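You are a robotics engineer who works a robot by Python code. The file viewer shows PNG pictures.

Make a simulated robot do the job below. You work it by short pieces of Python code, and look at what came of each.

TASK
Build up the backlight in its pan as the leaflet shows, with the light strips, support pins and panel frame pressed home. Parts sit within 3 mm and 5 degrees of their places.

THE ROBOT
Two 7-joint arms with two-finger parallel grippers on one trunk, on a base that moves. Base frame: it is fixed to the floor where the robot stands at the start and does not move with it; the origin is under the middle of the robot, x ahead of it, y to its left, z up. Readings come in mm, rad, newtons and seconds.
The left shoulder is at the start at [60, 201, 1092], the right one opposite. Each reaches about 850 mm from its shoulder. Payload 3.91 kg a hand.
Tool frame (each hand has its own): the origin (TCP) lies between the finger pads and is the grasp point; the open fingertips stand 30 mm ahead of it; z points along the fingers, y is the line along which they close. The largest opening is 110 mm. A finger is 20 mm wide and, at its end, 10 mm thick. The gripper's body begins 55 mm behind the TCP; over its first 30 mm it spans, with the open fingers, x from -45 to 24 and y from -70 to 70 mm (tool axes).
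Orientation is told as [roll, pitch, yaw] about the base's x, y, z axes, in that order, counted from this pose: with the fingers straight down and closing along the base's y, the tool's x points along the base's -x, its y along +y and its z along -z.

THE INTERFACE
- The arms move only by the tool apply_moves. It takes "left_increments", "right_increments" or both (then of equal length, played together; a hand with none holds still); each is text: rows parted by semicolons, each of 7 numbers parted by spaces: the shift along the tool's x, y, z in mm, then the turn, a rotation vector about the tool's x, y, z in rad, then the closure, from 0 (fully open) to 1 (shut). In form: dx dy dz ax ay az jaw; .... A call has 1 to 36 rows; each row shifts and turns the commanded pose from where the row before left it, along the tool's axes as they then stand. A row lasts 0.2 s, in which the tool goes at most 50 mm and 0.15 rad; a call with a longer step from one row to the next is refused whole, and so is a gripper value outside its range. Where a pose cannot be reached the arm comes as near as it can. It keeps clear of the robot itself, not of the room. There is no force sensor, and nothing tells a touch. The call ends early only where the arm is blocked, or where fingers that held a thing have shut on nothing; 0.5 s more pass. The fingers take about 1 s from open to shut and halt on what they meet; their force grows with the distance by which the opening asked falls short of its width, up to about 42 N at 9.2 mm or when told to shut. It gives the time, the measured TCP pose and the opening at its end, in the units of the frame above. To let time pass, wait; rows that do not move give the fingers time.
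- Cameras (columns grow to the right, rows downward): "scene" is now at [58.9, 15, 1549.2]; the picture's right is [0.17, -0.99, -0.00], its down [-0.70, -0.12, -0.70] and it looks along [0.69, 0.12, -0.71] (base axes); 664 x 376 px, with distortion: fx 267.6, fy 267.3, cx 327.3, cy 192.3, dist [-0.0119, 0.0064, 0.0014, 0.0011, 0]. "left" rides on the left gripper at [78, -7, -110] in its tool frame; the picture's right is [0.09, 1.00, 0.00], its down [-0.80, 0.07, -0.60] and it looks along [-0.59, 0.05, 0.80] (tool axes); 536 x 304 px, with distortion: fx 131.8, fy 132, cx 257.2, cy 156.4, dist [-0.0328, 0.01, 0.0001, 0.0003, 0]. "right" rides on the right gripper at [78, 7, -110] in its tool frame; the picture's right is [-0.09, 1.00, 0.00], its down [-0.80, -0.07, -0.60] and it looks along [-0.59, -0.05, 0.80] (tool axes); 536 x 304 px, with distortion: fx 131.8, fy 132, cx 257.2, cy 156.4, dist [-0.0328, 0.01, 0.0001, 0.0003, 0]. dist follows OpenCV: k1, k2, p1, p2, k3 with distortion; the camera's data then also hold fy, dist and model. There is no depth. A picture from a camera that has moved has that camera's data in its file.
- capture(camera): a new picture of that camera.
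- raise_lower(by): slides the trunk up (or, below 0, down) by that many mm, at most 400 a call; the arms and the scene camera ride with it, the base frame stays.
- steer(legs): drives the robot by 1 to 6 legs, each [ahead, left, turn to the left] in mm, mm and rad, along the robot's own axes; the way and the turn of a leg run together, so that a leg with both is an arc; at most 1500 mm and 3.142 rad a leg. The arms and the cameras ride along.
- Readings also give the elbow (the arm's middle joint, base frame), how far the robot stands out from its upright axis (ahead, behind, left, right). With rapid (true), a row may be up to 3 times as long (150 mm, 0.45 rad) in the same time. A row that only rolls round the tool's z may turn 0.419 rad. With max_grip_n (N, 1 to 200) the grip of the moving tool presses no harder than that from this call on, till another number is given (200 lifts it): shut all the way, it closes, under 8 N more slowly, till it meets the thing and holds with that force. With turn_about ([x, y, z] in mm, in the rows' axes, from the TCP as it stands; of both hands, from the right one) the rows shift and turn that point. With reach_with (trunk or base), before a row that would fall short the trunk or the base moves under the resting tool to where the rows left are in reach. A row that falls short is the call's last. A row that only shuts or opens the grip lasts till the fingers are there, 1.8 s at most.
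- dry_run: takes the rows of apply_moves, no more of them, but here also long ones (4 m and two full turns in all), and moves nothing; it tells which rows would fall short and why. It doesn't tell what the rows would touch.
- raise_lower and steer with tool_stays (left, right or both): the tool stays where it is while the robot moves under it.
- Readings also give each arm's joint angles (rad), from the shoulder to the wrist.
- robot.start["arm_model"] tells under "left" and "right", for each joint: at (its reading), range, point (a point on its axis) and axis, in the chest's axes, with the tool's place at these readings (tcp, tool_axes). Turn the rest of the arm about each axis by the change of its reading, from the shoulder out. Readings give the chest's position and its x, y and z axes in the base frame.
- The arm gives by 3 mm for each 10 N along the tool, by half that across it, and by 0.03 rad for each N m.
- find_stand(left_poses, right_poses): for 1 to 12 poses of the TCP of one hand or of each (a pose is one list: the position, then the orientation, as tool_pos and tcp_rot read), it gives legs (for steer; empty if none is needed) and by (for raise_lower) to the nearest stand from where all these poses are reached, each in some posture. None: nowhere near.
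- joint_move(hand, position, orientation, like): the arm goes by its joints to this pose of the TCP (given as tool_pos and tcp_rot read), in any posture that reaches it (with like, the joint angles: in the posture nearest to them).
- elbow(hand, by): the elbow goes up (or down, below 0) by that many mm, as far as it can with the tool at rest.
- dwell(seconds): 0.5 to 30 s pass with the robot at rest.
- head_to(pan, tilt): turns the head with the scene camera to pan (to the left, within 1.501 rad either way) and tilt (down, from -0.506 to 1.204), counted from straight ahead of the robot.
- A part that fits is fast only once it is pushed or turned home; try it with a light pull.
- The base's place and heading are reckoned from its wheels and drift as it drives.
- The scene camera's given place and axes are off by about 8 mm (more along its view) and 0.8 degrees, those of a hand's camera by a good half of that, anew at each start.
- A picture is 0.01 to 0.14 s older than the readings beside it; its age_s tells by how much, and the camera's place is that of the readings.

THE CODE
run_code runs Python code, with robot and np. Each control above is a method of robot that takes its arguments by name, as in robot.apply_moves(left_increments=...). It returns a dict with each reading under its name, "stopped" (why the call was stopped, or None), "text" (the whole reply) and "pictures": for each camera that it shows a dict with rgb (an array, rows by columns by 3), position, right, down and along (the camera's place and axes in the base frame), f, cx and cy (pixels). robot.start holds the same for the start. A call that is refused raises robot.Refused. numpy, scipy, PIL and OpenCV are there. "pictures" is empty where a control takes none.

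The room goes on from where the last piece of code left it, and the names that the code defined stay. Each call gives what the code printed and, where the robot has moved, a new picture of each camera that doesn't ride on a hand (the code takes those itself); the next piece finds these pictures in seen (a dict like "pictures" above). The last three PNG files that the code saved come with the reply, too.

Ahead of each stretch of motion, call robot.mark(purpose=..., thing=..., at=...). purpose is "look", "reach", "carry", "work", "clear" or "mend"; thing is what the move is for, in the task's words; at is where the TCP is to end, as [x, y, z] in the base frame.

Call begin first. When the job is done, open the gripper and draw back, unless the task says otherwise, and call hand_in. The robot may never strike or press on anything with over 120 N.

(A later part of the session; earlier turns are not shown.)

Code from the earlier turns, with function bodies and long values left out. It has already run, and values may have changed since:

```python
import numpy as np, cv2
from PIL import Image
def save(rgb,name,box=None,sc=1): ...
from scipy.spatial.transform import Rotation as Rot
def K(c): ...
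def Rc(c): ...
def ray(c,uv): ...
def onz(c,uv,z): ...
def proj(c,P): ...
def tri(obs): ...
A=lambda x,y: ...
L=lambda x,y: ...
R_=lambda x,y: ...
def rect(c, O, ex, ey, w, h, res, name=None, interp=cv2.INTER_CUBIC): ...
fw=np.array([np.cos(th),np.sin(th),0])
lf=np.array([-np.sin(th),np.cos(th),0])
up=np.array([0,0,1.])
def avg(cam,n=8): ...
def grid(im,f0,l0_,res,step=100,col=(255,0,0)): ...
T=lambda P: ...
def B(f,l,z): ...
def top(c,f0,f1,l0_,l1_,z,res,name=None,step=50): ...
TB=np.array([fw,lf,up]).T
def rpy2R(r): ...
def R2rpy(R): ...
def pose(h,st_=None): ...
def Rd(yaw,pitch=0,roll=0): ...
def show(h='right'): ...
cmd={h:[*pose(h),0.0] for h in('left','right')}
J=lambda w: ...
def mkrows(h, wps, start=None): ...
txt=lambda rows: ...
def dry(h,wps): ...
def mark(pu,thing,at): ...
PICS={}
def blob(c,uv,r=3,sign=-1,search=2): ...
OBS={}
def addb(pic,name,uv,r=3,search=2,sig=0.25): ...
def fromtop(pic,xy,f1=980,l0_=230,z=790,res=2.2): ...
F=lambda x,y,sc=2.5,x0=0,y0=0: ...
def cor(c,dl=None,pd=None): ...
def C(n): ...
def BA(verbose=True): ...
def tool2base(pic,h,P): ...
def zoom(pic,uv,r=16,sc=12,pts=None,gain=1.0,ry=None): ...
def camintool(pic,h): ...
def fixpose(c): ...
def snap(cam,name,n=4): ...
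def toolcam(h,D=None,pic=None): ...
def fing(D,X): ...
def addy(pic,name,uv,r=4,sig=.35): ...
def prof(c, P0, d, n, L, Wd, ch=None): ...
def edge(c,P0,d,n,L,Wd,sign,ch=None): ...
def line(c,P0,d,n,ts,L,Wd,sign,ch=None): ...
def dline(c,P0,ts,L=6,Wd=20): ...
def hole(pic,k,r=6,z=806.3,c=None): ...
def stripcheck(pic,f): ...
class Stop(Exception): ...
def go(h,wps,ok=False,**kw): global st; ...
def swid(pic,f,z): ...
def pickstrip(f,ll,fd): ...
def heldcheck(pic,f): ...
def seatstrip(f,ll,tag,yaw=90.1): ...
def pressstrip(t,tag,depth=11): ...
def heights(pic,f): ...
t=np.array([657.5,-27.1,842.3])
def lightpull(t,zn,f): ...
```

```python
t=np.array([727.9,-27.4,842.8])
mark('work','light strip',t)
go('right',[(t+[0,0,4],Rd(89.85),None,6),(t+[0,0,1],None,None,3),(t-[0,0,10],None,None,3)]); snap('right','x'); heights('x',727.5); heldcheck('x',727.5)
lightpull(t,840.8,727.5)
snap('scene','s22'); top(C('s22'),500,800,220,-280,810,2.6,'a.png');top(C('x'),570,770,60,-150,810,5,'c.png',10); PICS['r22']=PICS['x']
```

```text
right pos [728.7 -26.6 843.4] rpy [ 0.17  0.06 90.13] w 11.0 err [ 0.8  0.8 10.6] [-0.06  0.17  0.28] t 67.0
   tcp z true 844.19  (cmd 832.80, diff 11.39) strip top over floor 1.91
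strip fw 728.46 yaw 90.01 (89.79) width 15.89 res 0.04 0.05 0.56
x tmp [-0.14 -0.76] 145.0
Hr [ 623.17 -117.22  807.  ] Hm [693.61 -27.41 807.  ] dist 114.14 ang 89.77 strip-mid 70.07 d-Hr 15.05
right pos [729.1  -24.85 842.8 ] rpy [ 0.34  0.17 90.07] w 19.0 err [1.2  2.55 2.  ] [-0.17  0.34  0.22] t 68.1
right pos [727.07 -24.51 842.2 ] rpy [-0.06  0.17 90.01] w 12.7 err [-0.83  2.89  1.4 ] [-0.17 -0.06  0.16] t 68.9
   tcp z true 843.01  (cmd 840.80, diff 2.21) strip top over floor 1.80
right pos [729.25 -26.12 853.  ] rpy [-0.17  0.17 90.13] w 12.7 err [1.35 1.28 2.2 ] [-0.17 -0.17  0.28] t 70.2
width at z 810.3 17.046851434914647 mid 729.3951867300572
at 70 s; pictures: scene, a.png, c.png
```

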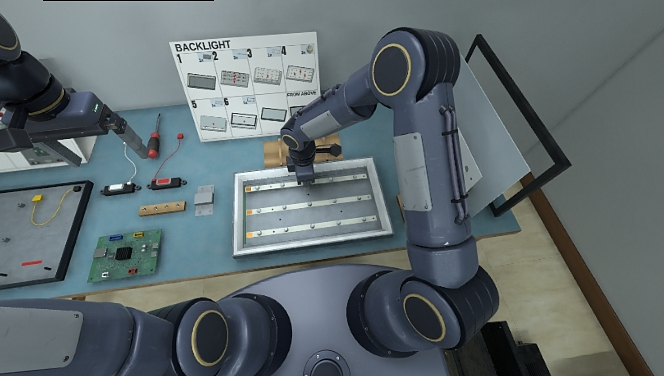

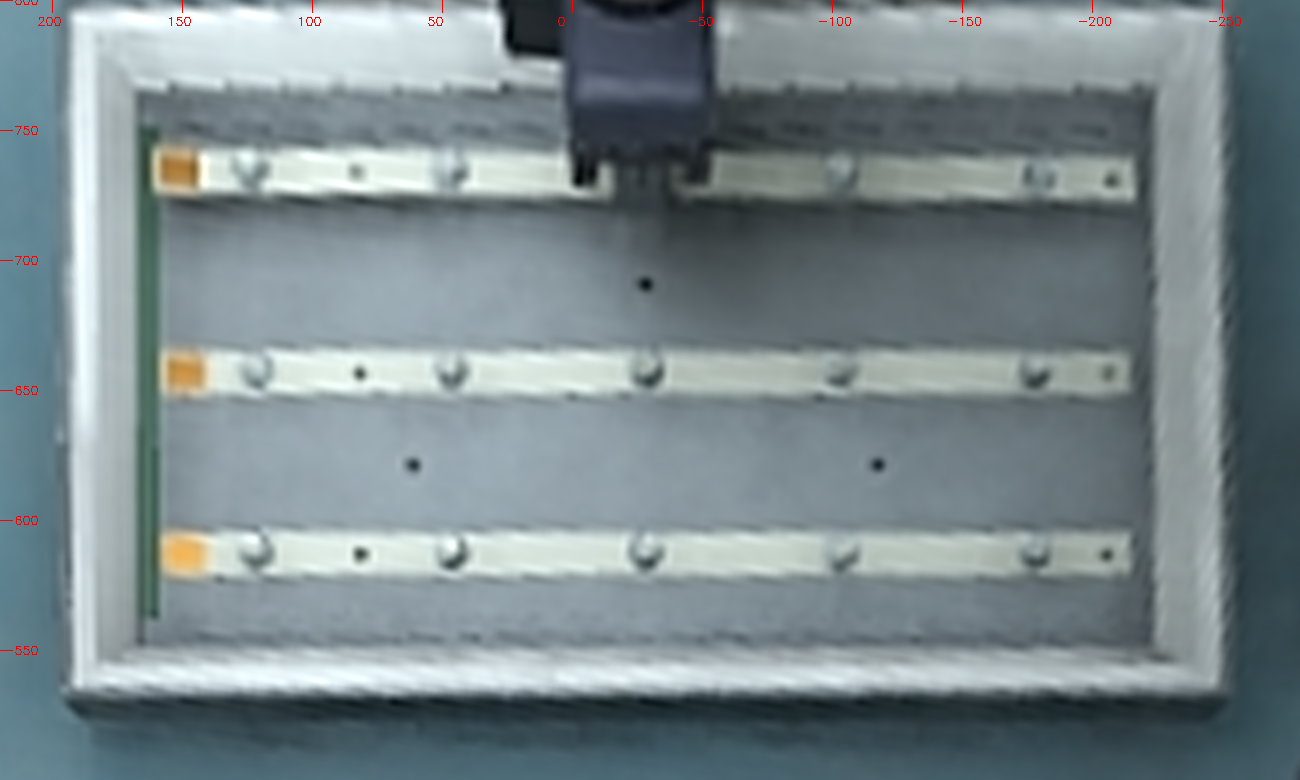

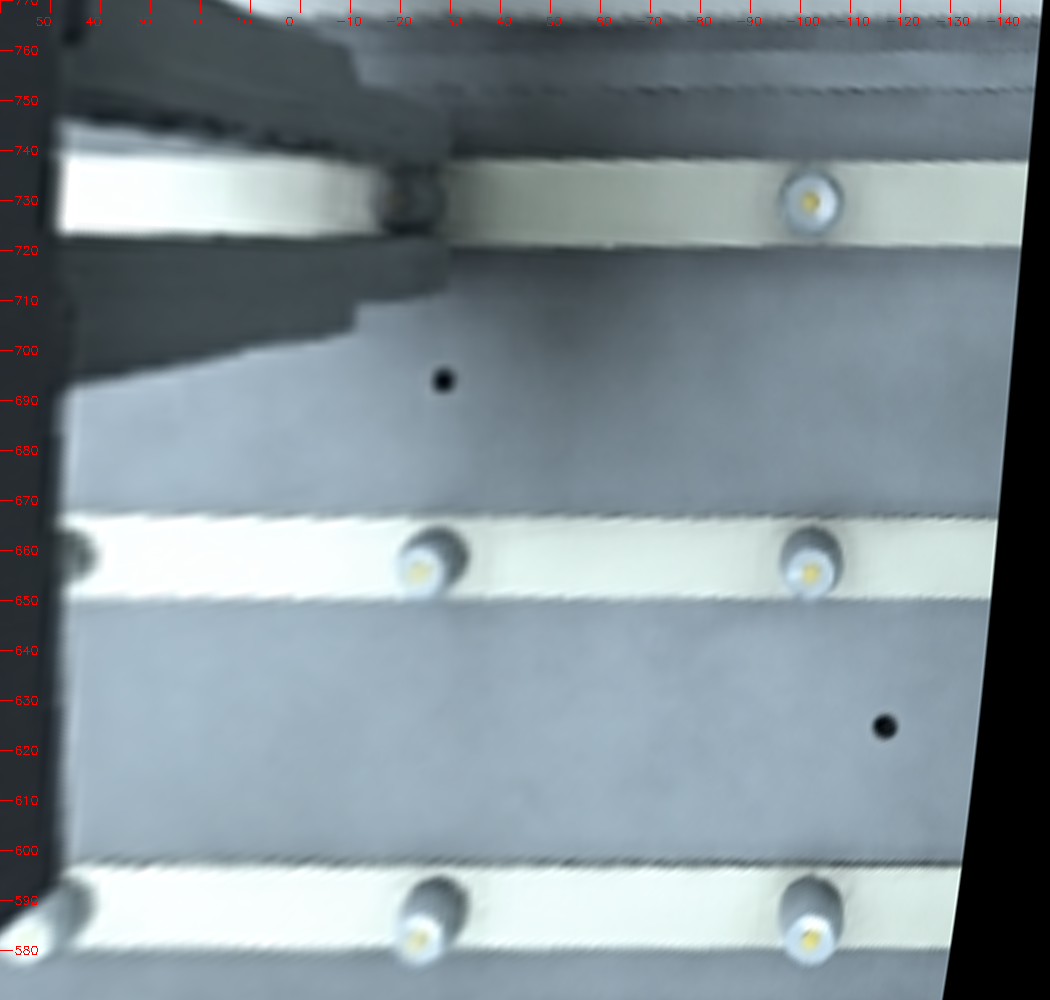

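```python
heldcheck('r22',729)
t=np.array([727.7,-27.6,842.0])
mark('work','light strip',t)
go('right',[(t+[0,0,5],Rd(89.55),None,6),(t+[0,0,2],None,None,3)]); snap('right','x'); heights('x',727.5); heldcheck('x',727.5)
```

```text
strip fw 728.93 yaw 89.84 (89.72) width 15.90 res 0.03 0.08 0.08
r22 tmp [-0.01 -1.65] 155.25
Hr [ 622.85 -117.14  807.  ] Hm [693.43 -27.24 807.  ] dist 114.30 ang 89.74 strip-mid 70.79 d-Hr 14.82
right pos [727.47 -27.25 845.8 ] rpy [-0.11 -0.23 89.5 ] w 12.7 err [-0.23  0.35  1.8 ] [ 0.23 -0.12 -0.05] t 70.9
   tcp z true 845.71  (cmd 844.00, diff 1.71) strip top over floor 4.14
strip fw 726.94 yaw 89.60 (89.51) width 15.93 res 0.06 0.05 0.05
x tmp [ 0.12 -1.32] 144.875
Hr [ 621.15 -117.65  807.  ] Hm [692.05 -27.75 807.  ] dist 114.48 ang 89.62 strip-mid 70.34 d-Hr 14.46
at 71 s; pictures: scene
```

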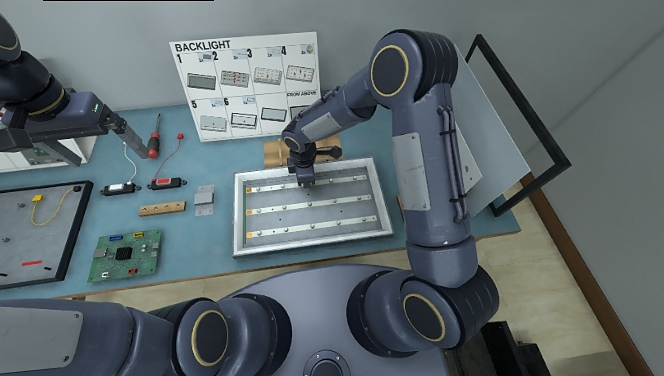

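```python
t[1]=-27.3
go('right',[(t+[0,0,2],None,None,3),(t-[0,0,10],None,None,3)],max_grip_n=25); snap('right','x'); heights('x',727.5); heldcheck('x',727.5)
def lightpull(t,zn,f,N=1.4):
    n=np.array([t[0],t[1],zn])
    go('right',[(n,None,None,4),(n,None,J(19),4)],ok=True)
    n=cmd['right'][0].copy()
    go('right',[(n,None,1.0,4)],max_grip_n=N); snap('right','x'); heights('x',f);heldcheck('x',f)
    go('right',[(n+[0,0,10],None,None,2)],ok=True); snap('right','x'); swid('x',f,810.3)
lightpull(t,841.0,727.5)
snap('scene','s22'); top(C('s22'),500,800,220,-280,810,2.6,'a.png');top(C('x'),570,770,60,-150,810,5,'c.png',10); PICS['r23']=PICS['x']
```

```text
right pos [727.78 -25.07 843.  ] rpy [ 0.   -0.23 89.61] w 11.9 err [ 0.08  2.23 11.  ] [ 0.23 -0.    0.06] t 72.3
   tcp z true 841.53  (cmd 832.00, diff 9.53) strip top over floor 1.62
strip fw 727.43 yaw 89.81 (89.55) width 16.12 res 0.04 0.08 0.69
x tmp [-0.08 -1.47] 155.125
Hr [ 621.   -116.27  807.  ] Hm [692.28 -25.27 807.  ] dist 115.59 ang 89.80 strip-mid 70.79 d-Hr 15.13
right pos [729.32 -25.81 842.2 ] rpy [ 0.06 -0.23 89.5 ] w 18.6 err [1.62 1.49 1.2 ] [ 0.23  0.06 -0.05] t 73.6
right pos [727.49 -27.02 842.4 ] rpy [ 0.34 -0.06 89.61] w 12.5 err [-0.21  0.28  1.4 ] [0.06 0.34 0.06] t 74.4
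   tcp z true 844.11  (cmd 841.00, diff 3.11) strip top over floor 2.25
strip fw 726.93 yaw 89.80 (89.73) width 15.92 res 0.02 0.05 0.05
x tmp [ 0.02 -0.75] 145.125
Hr [ 622.36 -117.31  807.  ] Hm [692.29 -28.14 807.  ] dist 113.32 ang 89.77 strip-mid 69.61 d-Hr 14.75
right pos [728.01 -26.4  852.5 ] rpy [ 0.06  0.06 89.44] w 0.0 err [0.31 0.9  1.5 ] [-0.06  0.06 -0.11] t 75.9
STOPPED: stopped in row 5 (right hand): the held thing left the tool; the commanded pose is now the measured one
width at z 810.3 15.93762428564568 mid 727.3588782618639
at 76 s; pictures: scene, a.png, c.png
```

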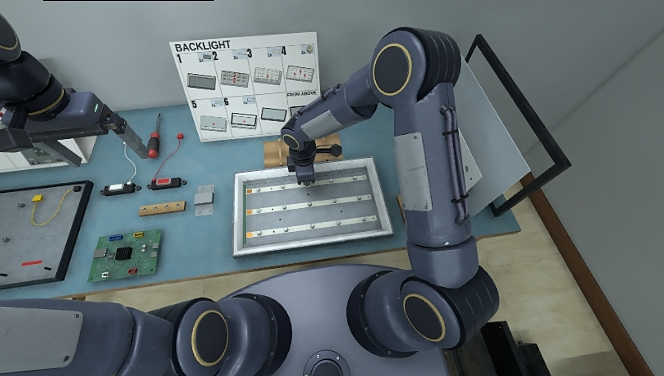

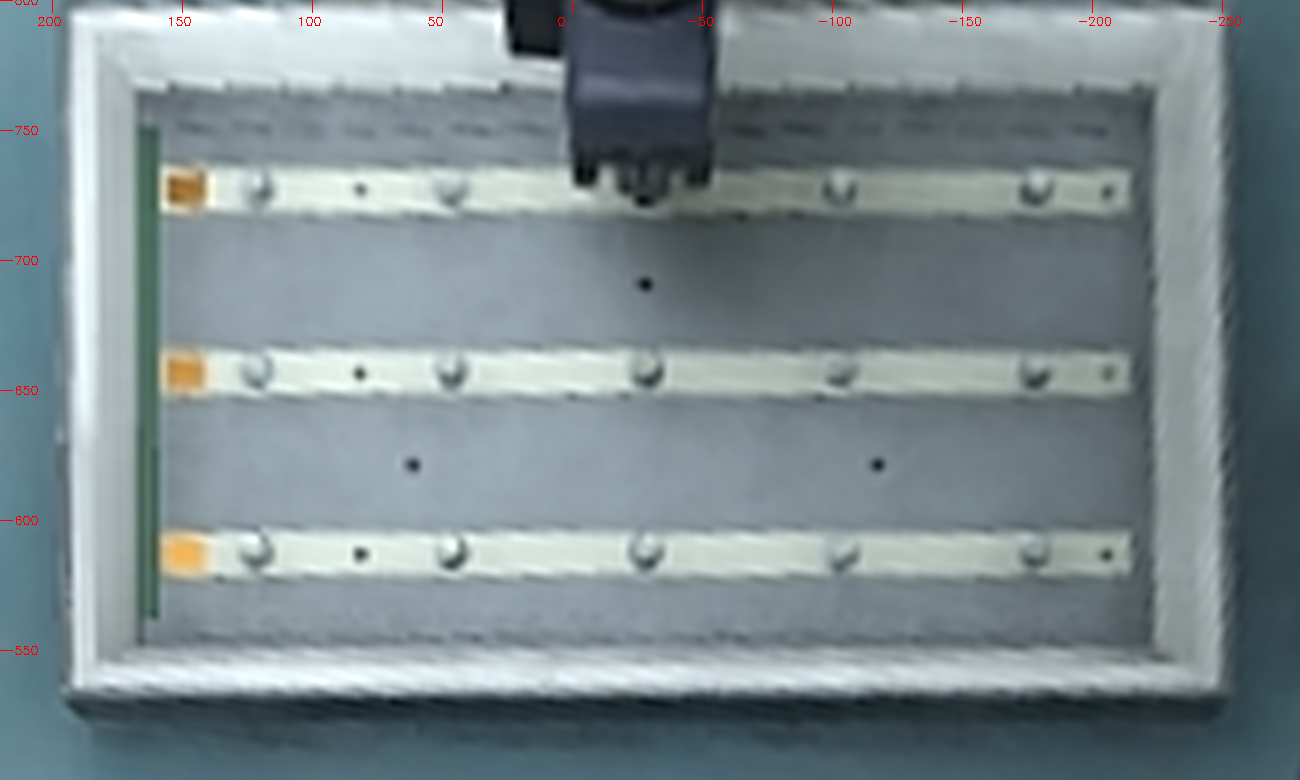

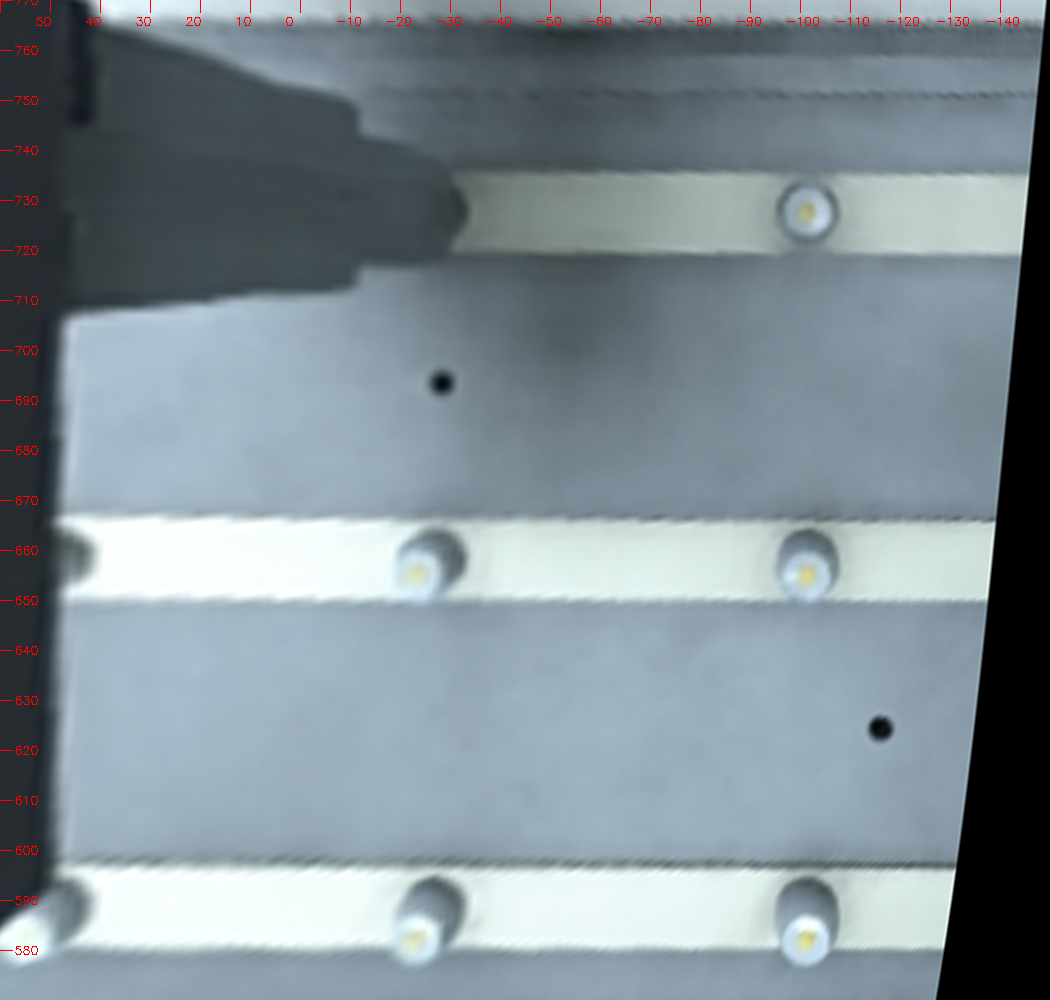

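```python
for k in [k for k in OBS if k[0]=='x']: OBS.pop(k)
def section(pic,f0,f1,z0,z1,res=12,ls=np.arange(-115,-60,4.)):
    c=C(pic); return np.mean([rect(c,B(f0,l_,z1),fw,-up,f1-f0,z1-z0,res) for l_ in ls],0)
def secplot(pics,f0,f1,z0,z1,res=12):
    acc=np.zeros((int((z1-z0)*res),int((f1-f0)*res),3),np.float32); cols=[(1,0,0),(0,1,0),(0,.3,1),(1,1,0),(1,0,1),(0,1,1)]
    for p,col in zip(pics,cols):
        g=np.log(section(p,f0,f1,z0,z1,res).mean(2)+10); g=cv2.GaussianBlur(g,(0,0),2); gx=np.abs(cv2.Sobel(g,cv2.CV_32F,1,0))
        m=(gx>=np.roll(gx,1,1))&(gx>=np.roll(gx,-1,1)); acc+=(cv2.dilate((m*np.clip(gx*25,0,1)).astype(np.float32),np.ones((1,2))))[...,None]*np.array(col)*255
    im=np.ascontiguousarray(np.clip(acc,0,255).astype(np.uint8))
    for f in range(f0,f1,10): cv2.putText(im,'|'+str(f),(int((f-f0)*res)-2,12),0,.4,(255,255,255))
    for z in range(z0,z1,10): cv2.putText(im,'-'+str(z),(0,int((z1-z)*res)+4),0,.4,(255,255,255))
    return im
Image.fromarray(np.hstack([secplot(['r7','r17','r21','r3'],510,570,780,850),secplot(['r7','r17','r21','r4','r16'],745,805,780,850)])).save('a.png')
Image.fromarray(np.hstack([top(C(p),500,570,-40,-100,826,5,None,10) for p in('r7','r17','r21','r3')])).save('b.png')
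Image.fromarray(np.hstack([top(C(p),735,815,-50,-100,826,5,None,10) for p in('r7','r17','r21','r4','r6','r16')])).save('c.png')
```

```text
at 76 s; pictures: a.png, b.png, c.png
```

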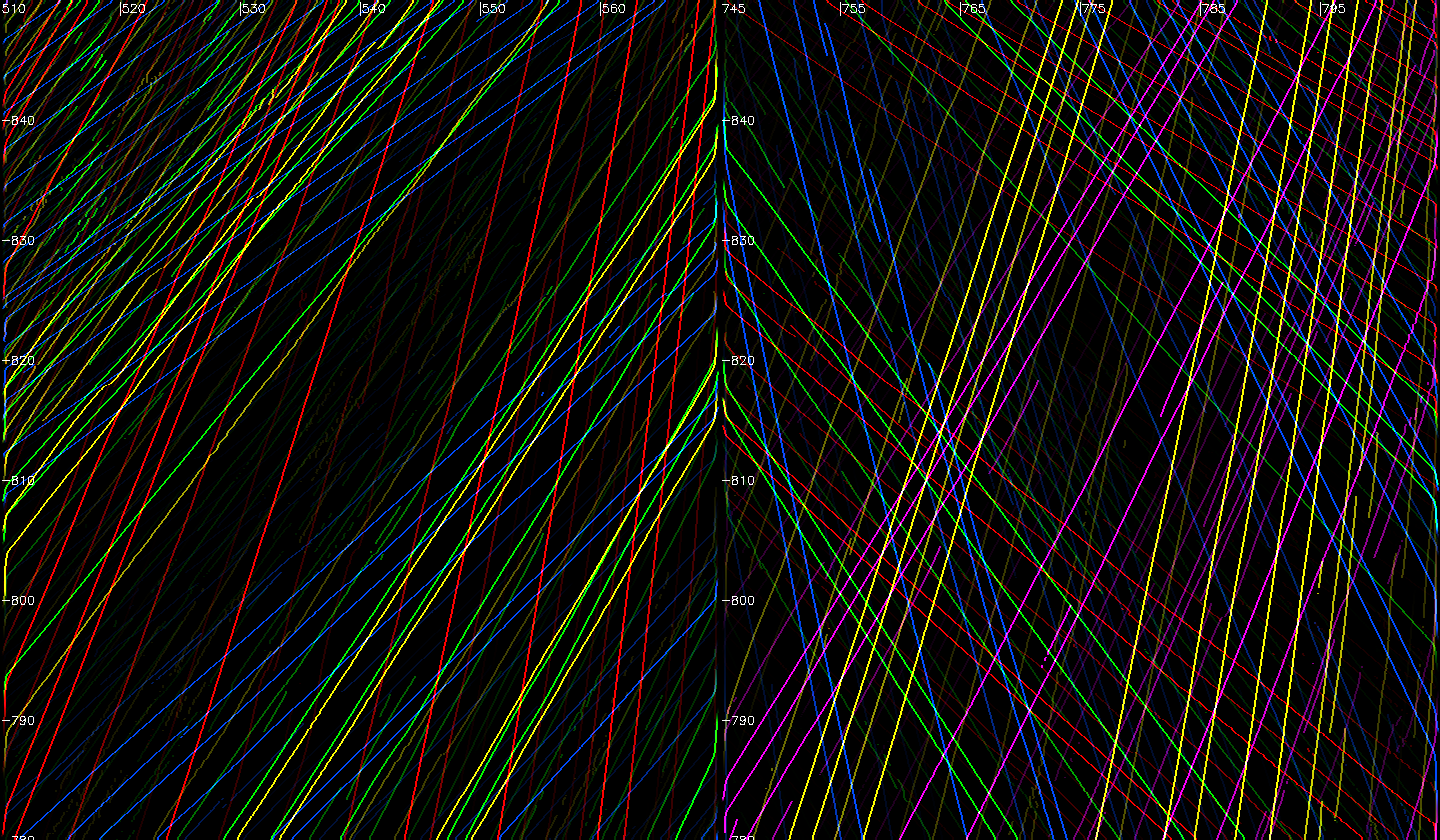

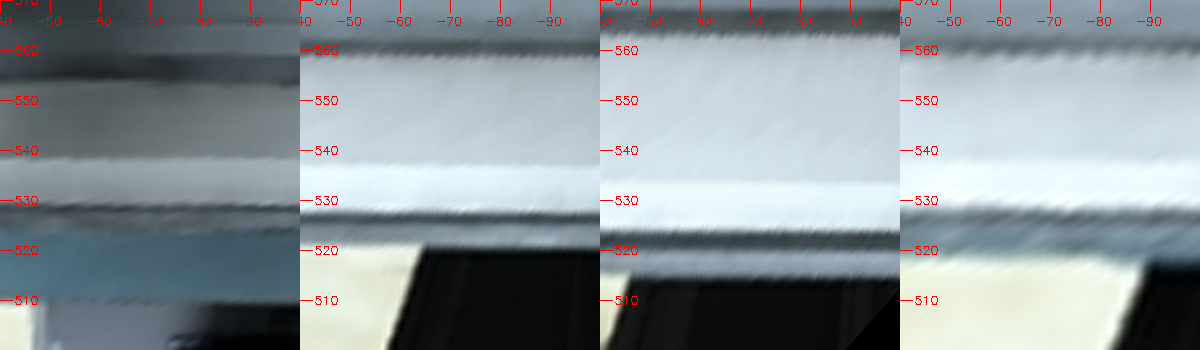

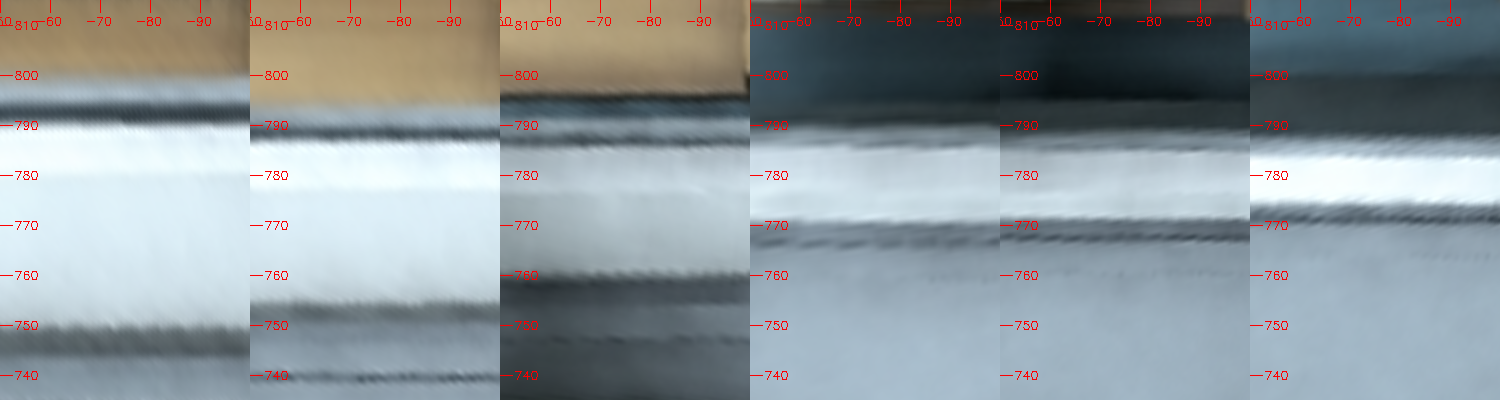

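```python
Image.fromarray(zoom('s2',(490,128),96,7,ry=100,gain=1.3)).save('a.png')
Image.fromarray(zoom('r1',(200,102),80,8,ry=86,gain=1.1)).save('b.png')
Image.fromarray(zoom('s22',(490,128),96,7,ry=100,gain=1.3)).save('c.png')
```

```text
at 76 s; pictures: a.png, b.png, c.png
```

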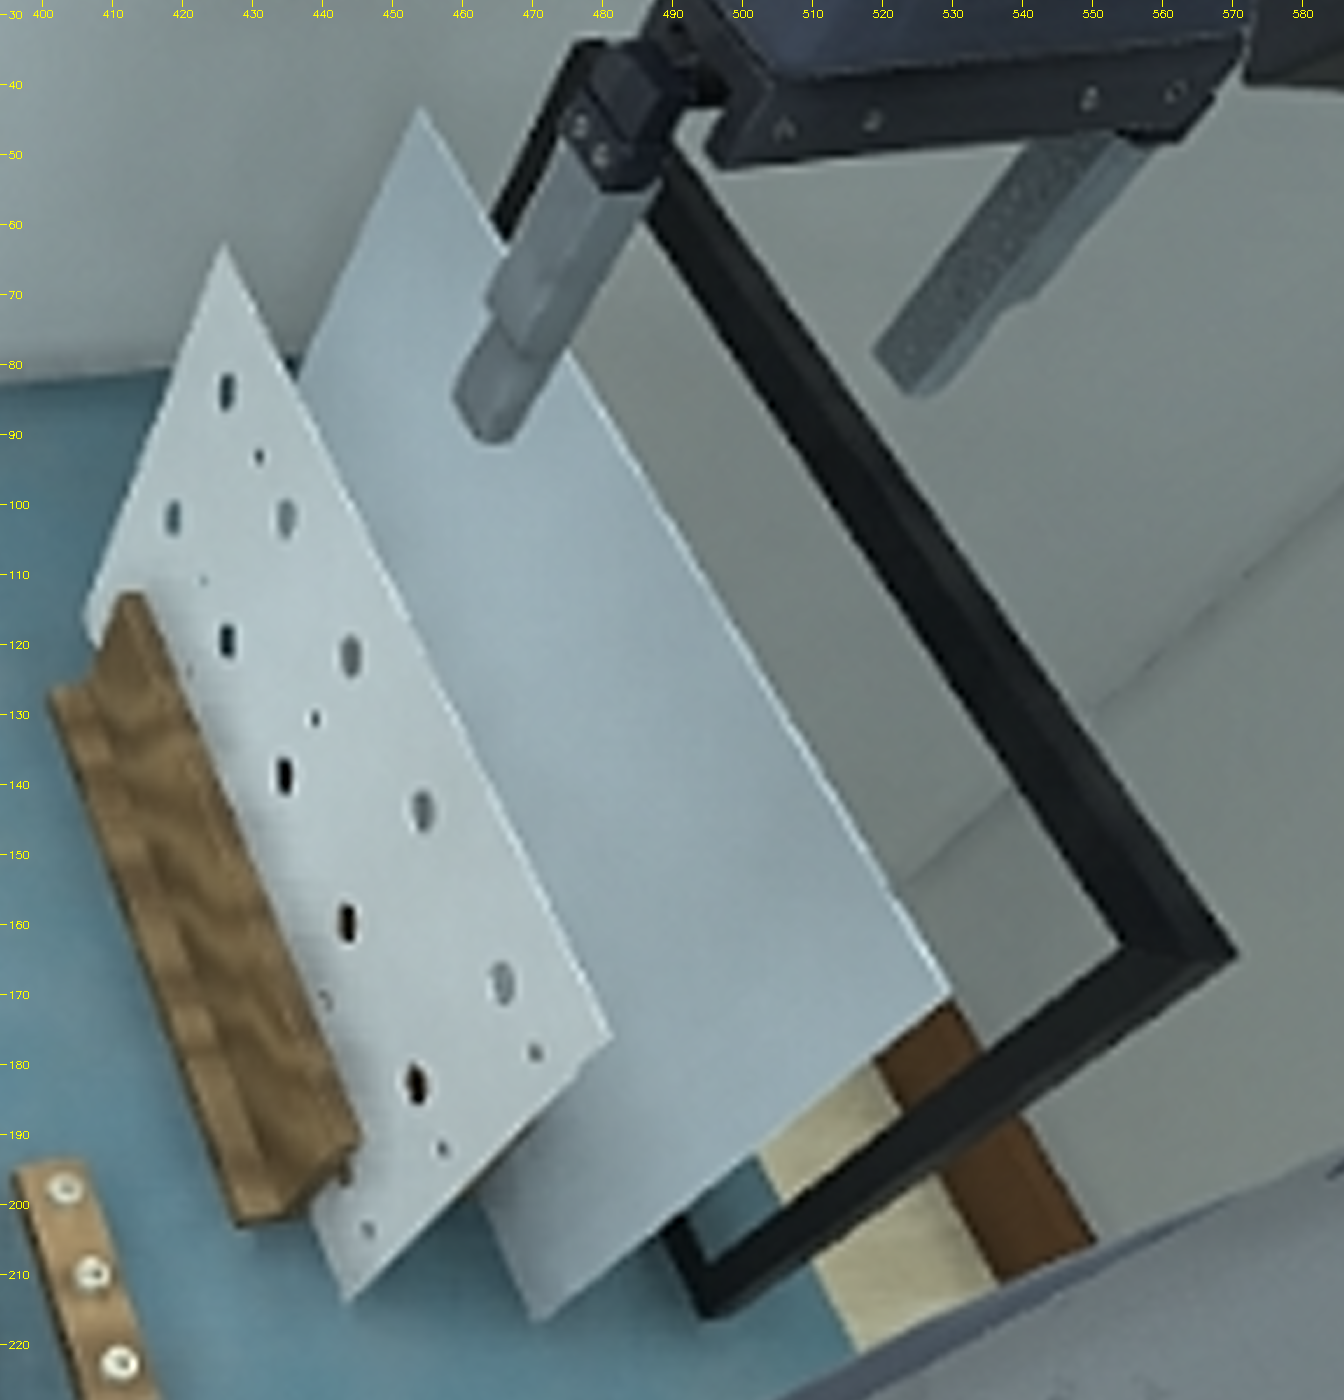

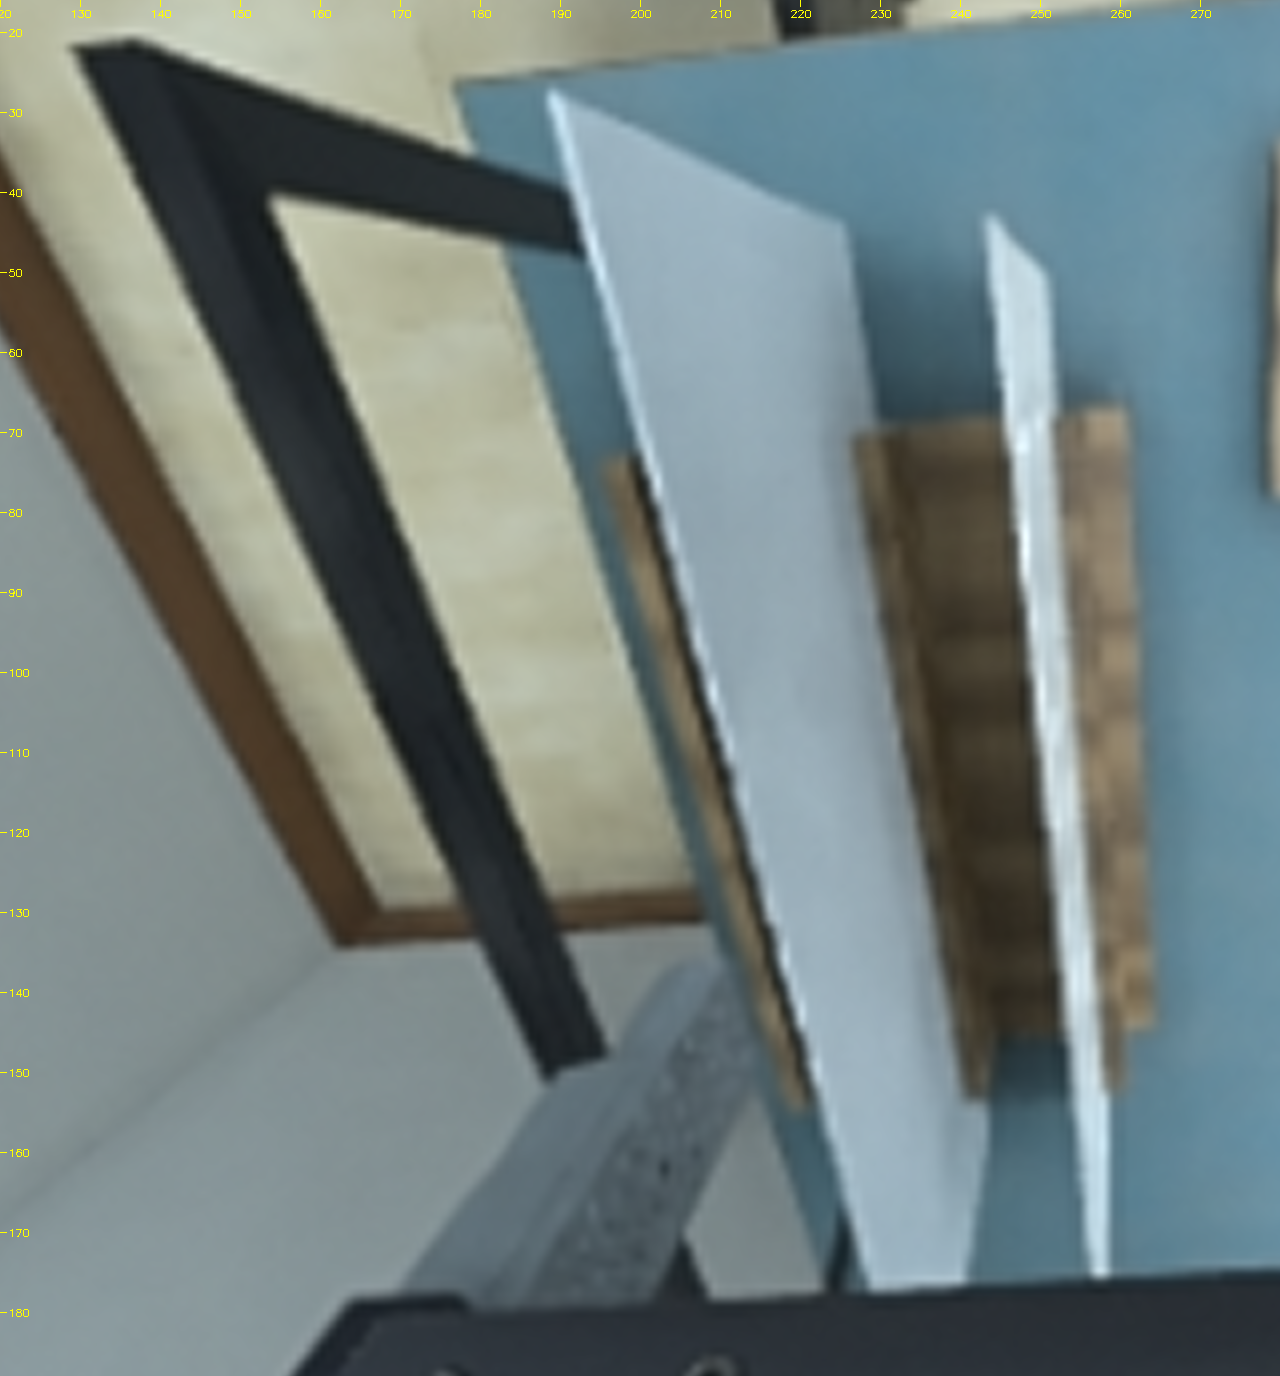

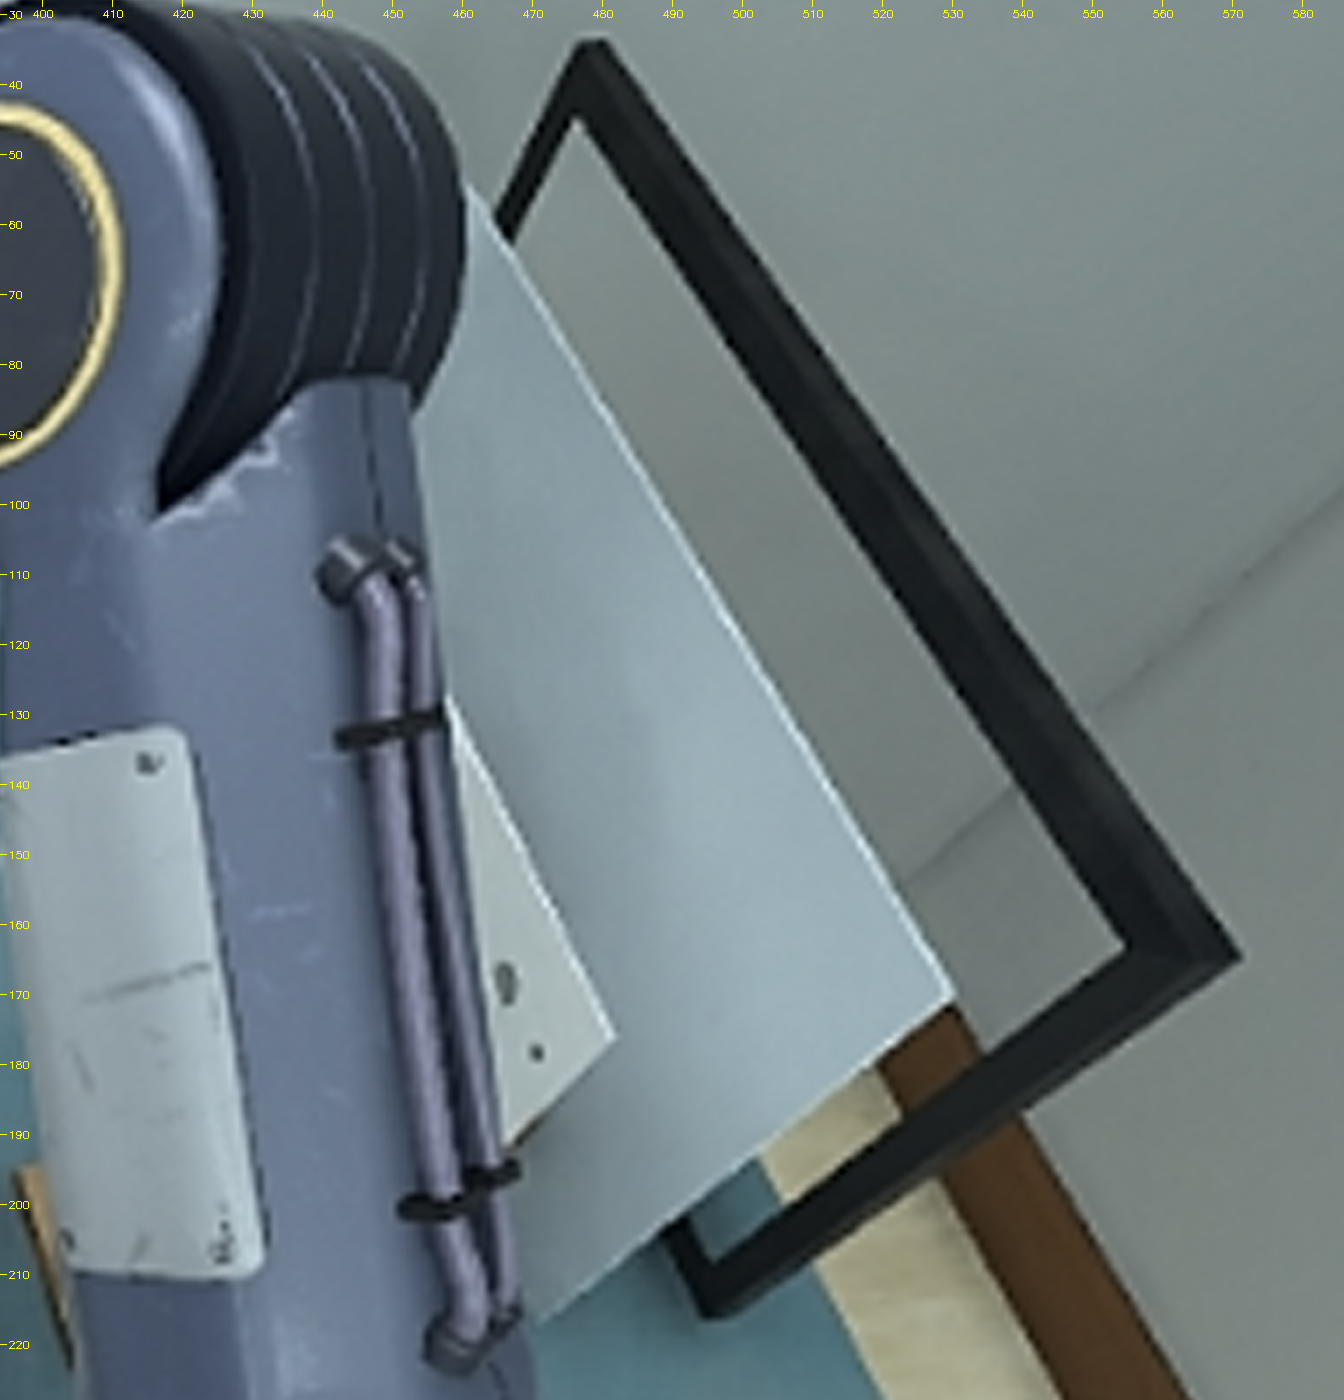

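```python
Zs=lambda x,y:np.array([394+x/7,28+y/7]); Zr=lambda x,y:np.array([120+x/8,16+y/8])
def tr(*obs):
    P,e=tri([(C(p),uv) for p,uv in obs]); return TB.T@P,e
print('refl top near',tr(('s2',Zs(612,1035)),('r1',Zr(989,212))))
print('refl bot near',tr(('s2',Zs(347,1305)),('r1',Zr(1047,273))))
print('refl top far',tr(('s2',Zs(224,240)),('r2',F(1157,370))))
print('refl bot far',tr(('s2',Zs(83,613)),('r2',F(953,474)),('l1',F(1137,376))))
print('refl ctr pin hole',tr(('s2',Zs(315,718)),('r2',F(994,613))))
print('refl ctr lens hole',tr(('s2',Zs(285,776)),('r2',F(957,612))))
print('dif top near',tr(('s2',Zs(950,993)),('r1',Zr(550,89))))
print('dif bot near',tr(('s2',Zs(538,1324)),('r1',Zr(845,226))))
print('frame top near back',tr(('s2',Zs(1239,953)),('r1',Zr(70,46))))
print('frame top near front',tr(('s2',Zs(1198,957)),('r1',Zr(140,39))))
print('frame inner',tr(('s2',Zs(1124,948)),('r1',Zr(269,196))))
print('rack corner',tr(('s2',Zs(240,1218)),('r1',Zr(1127,407))),tr(('s2',Zs(52,692)),('r1',Zr(1156,1027))))
print('rack rail top',tr(('s2',Zs(121,594)),('r1',Zr(1125,1092))))
def onl(c,uv,ll):
    o,d=ray(c,uv); return TB.T@(o+d*(ll-o@lf)/(d@lf))
print('dif top far',onl(C('s2'),Zs(422,105),-495))
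print('frame top far',onl(C('s2'),Zs(601,38),-570),onl(C('s2'),Zs(576,40),-552))
print('frame bot near',onl(C('s2'),Zs(703,1320),-552),onl(C('s2'),Zs(727,1316),-568))
print('table front',tr(('s2',(480,243.5)),('r1',Zr(455,85))), TB.T@onz(C('r1'),Zr(455,85),790))
# leaflet face-on
tl,e=tr(('s1',(276.3,122.6)),('r1',F(194,224))); bl,e=tr(('s1',(272.2,204.3)),('r1',F(298,403))); print(tl,bl)
dn=(bl-tl)/np.linalg.norm(bl-tl)
ims=[rect(C(p),TB@tl,-lf,TB@dn,430,320,1.6) for p in('r3','r4','r17','r21')]
Image.fromarray(np.clip(np.vstack([np.hstack(ims[:2]),np.hstack(ims[2:])]),0,255).astype(np.uint8)).save('a.png')
```

```text
refl top near (array([ 568.67, -413.9 , 1024.45]), [array([0., 0.]), array([0., 0.])])
refl bot near (array([ 568.21, -411.45,  811.92]), [array([-0.3, -0.2]), array([-0.2, -0.3])])
refl top far (array([ 966.1 , -418.49, 1018.38]), [array([-0.2,  0.2]), array([-0.8, -0. ])])
refl bot far (array([ 953.55, -410.24,  812.01]), [array([-0.1,  0.8]), array([-0.8,  0.8]), array([-0.1, -0.2])])
refl ctr pin hole (array([ 762.71, -412.21,  953.03]), [array([-0., -0.]), array([-0., -0.])])
refl ctr lens hole (array([ 764.14, -413.85,  915.27]), [array([-0.2, -0. ]), array([-0.2, -0.3])])
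dif top near (array([ 548.56, -489.02, 1064.01]), [array([-0.2, -0. ]), array([-0.3, -0.2])])
dif bot near (array([ 548.39, -486.18,  813.17]), [array([-0.4, -0.2]), array([-0.3, -0.3])])
frame top near back (array([ 540.83, -561.35, 1081.55]), [array([-0.4,  0. ]), array([-0.6, -0.3])])
frame top near front (array([ 540.98, -548.67, 1081.88]), [array([-0.2, -0. ]), array([-0.3, -0.2])])
frame inner (array([ 557.89, -551.03, 1061.48]), [array([-0.7, -0. ]), array([-1. , -0.5])])
rack corner (array([ 614.53, -382.64,  807.8 ]), [array([-0.1, -0. ]), array([-0. , -0.1])]) (array([ 911.08, -382.8 ,  809.07]), [array([-0.1, -0.2]), array([-0.1, -0.1])])
rack rail top (array([ 912.49, -401.21,  871.56]), [array([0., 0.]), array([0., 0.])])
dif top far [ 984.6  -495.   1059.76]
frame top far [ 997.36 -570.   1073.78] [ 987.97 -552.   1080.02]
frame bot near [ 538.06 -552.    818.37] [ 540.63 -568.    811.25]
table front (array([ 491.59, -639.76,  647.9 ]), [array([16.8,  1.8]), array([15. ,  6.8])]) [ 495.36 -626.91  790.  ]
[1097.43  308.03 1063.58] [943.84 310.15 810.67]
at 76 s; pictures: a.png
```

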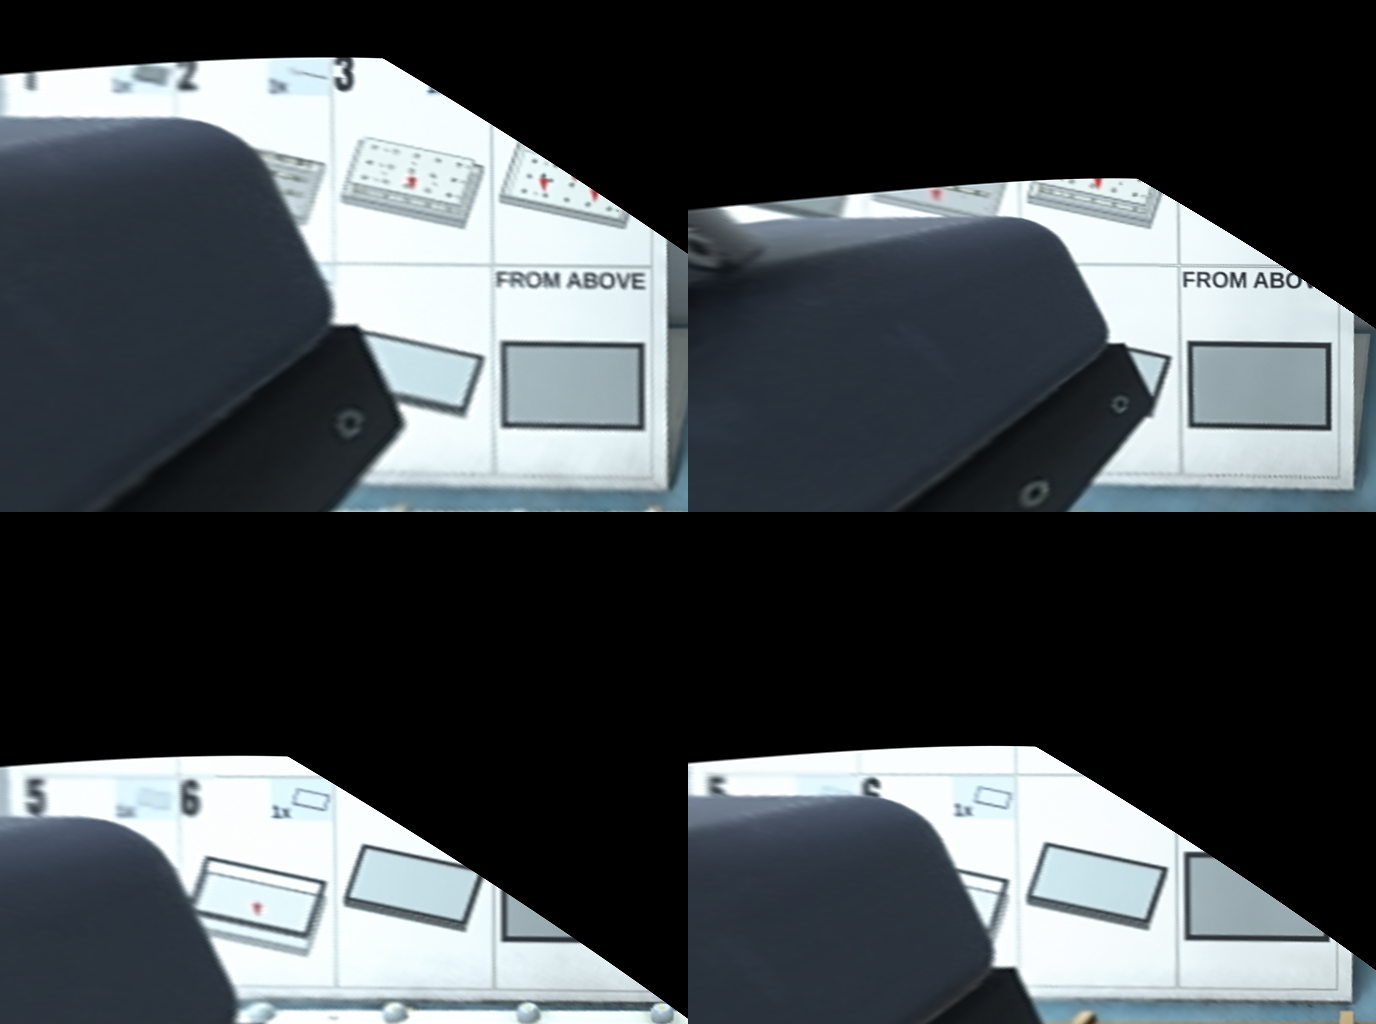

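```python
def Rt(alpha,yaw=90):
    # hand yawed 90 deg, fingers pointing down and toward the robot, alpha = pitch from horizontal
    return Rot.from_euler('z',yaw-90,degrees=True).as_matrix()@Rot.from_euler('y',90-alpha,degrees=True).as_matrix()@Rd(90)
print(Rt(55))
def tcp_rigid(h,L,al,s,ll): a=np.radians(al); r=L+30-s; return np.array([h[0]+r*np.cos(a),ll,h[1]+r*np.sin(a)])
def tcp_lid(h,L,phi,al,s,w,ll,tk=1.2):
    a=np.radians(al); p=np.radians(phi); E=np.array(h)+L*np.array([np.cos(p),np.sin(p)])
    q=E+(30-s)*np.array([np.cos(a),np.sin(a)])+w/2*np.array([-np.sin(a),np.cos(a)]); return np.array([q[0],ll,q[1]])
hg=(552,809.5)
W=[((735,-60,930),Rd(85),J(44),45),((750,-300,1090),Rd(20),None,45),((762,-414,1080),Rd(0),None,45),((762,-414,1032),None,None,45),((762,-414,1112),None,None,45)]
W2=[((740,-28,1100),Rd(90),None,200,.5),(tcp_rigid(hg,212,58,22,-28),Rt(58),None,100,.3),(tcp_lid(hg,212,30,58,14,30,-28),None,None,100),(tcp_lid(hg,212,6,58,0,30,-28),None,None,100),(tcp_lid((532,830),251,2,58,0,30,-28),None,None,100)]
dry('right',W+W2)
```

```text
[[-0.   -0.82 -0.57]
 [-1.    0.    0.  ]
 [ 0.    0.57 -0.82]]
27 every row is in reach
at 76 s; pictures: scene
```

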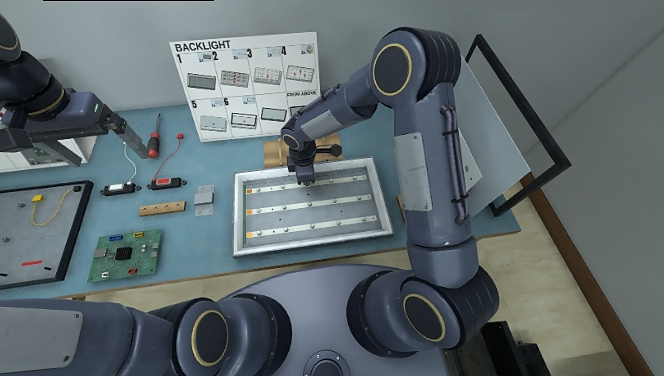

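```python
mark('reach','reflector sheet',(762,-414,1032))
go('right',[((730,-32,885),None,J(44),45),((735,-75,955),Rd(80),None,45),((750,-290,1080),Rd(30),None,45,.14)],max_grip_n=200)
snap('right','r24')
go('right',[((759,-380,1095),Rd(7),None,45,.14),((762,-414,1078),Rd(0),None,45)])
snap('right','r25'); snap('scene','s25')
save(PICS['r24']['rgb'][::-1,::-1],'a.png',None,2.5);save(PICS['r25']['rgb'][::-1,::-1],'b.png',None,2.5)
top(C('r25'),620,920,-330,-600,1024,4,'c.png',10);
```

```text
right pos [ 750.03 -291.87 1080.1 ] rpy [ 0.11  0.   30.14] w 43.9 err [ 0.03 -1.87  0.1 ] [0.1  0.06 0.14] t 78.4
right pos [ 761.3  -415.84 1078.4 ] rpy [0.23 0.29 0.17] w 43.9 err [-0.7  -1.84  0.4 ] [0.23 0.29 0.17] t 79.7
at 80 s; pictures: scene, a.png, b.png, c.png
```

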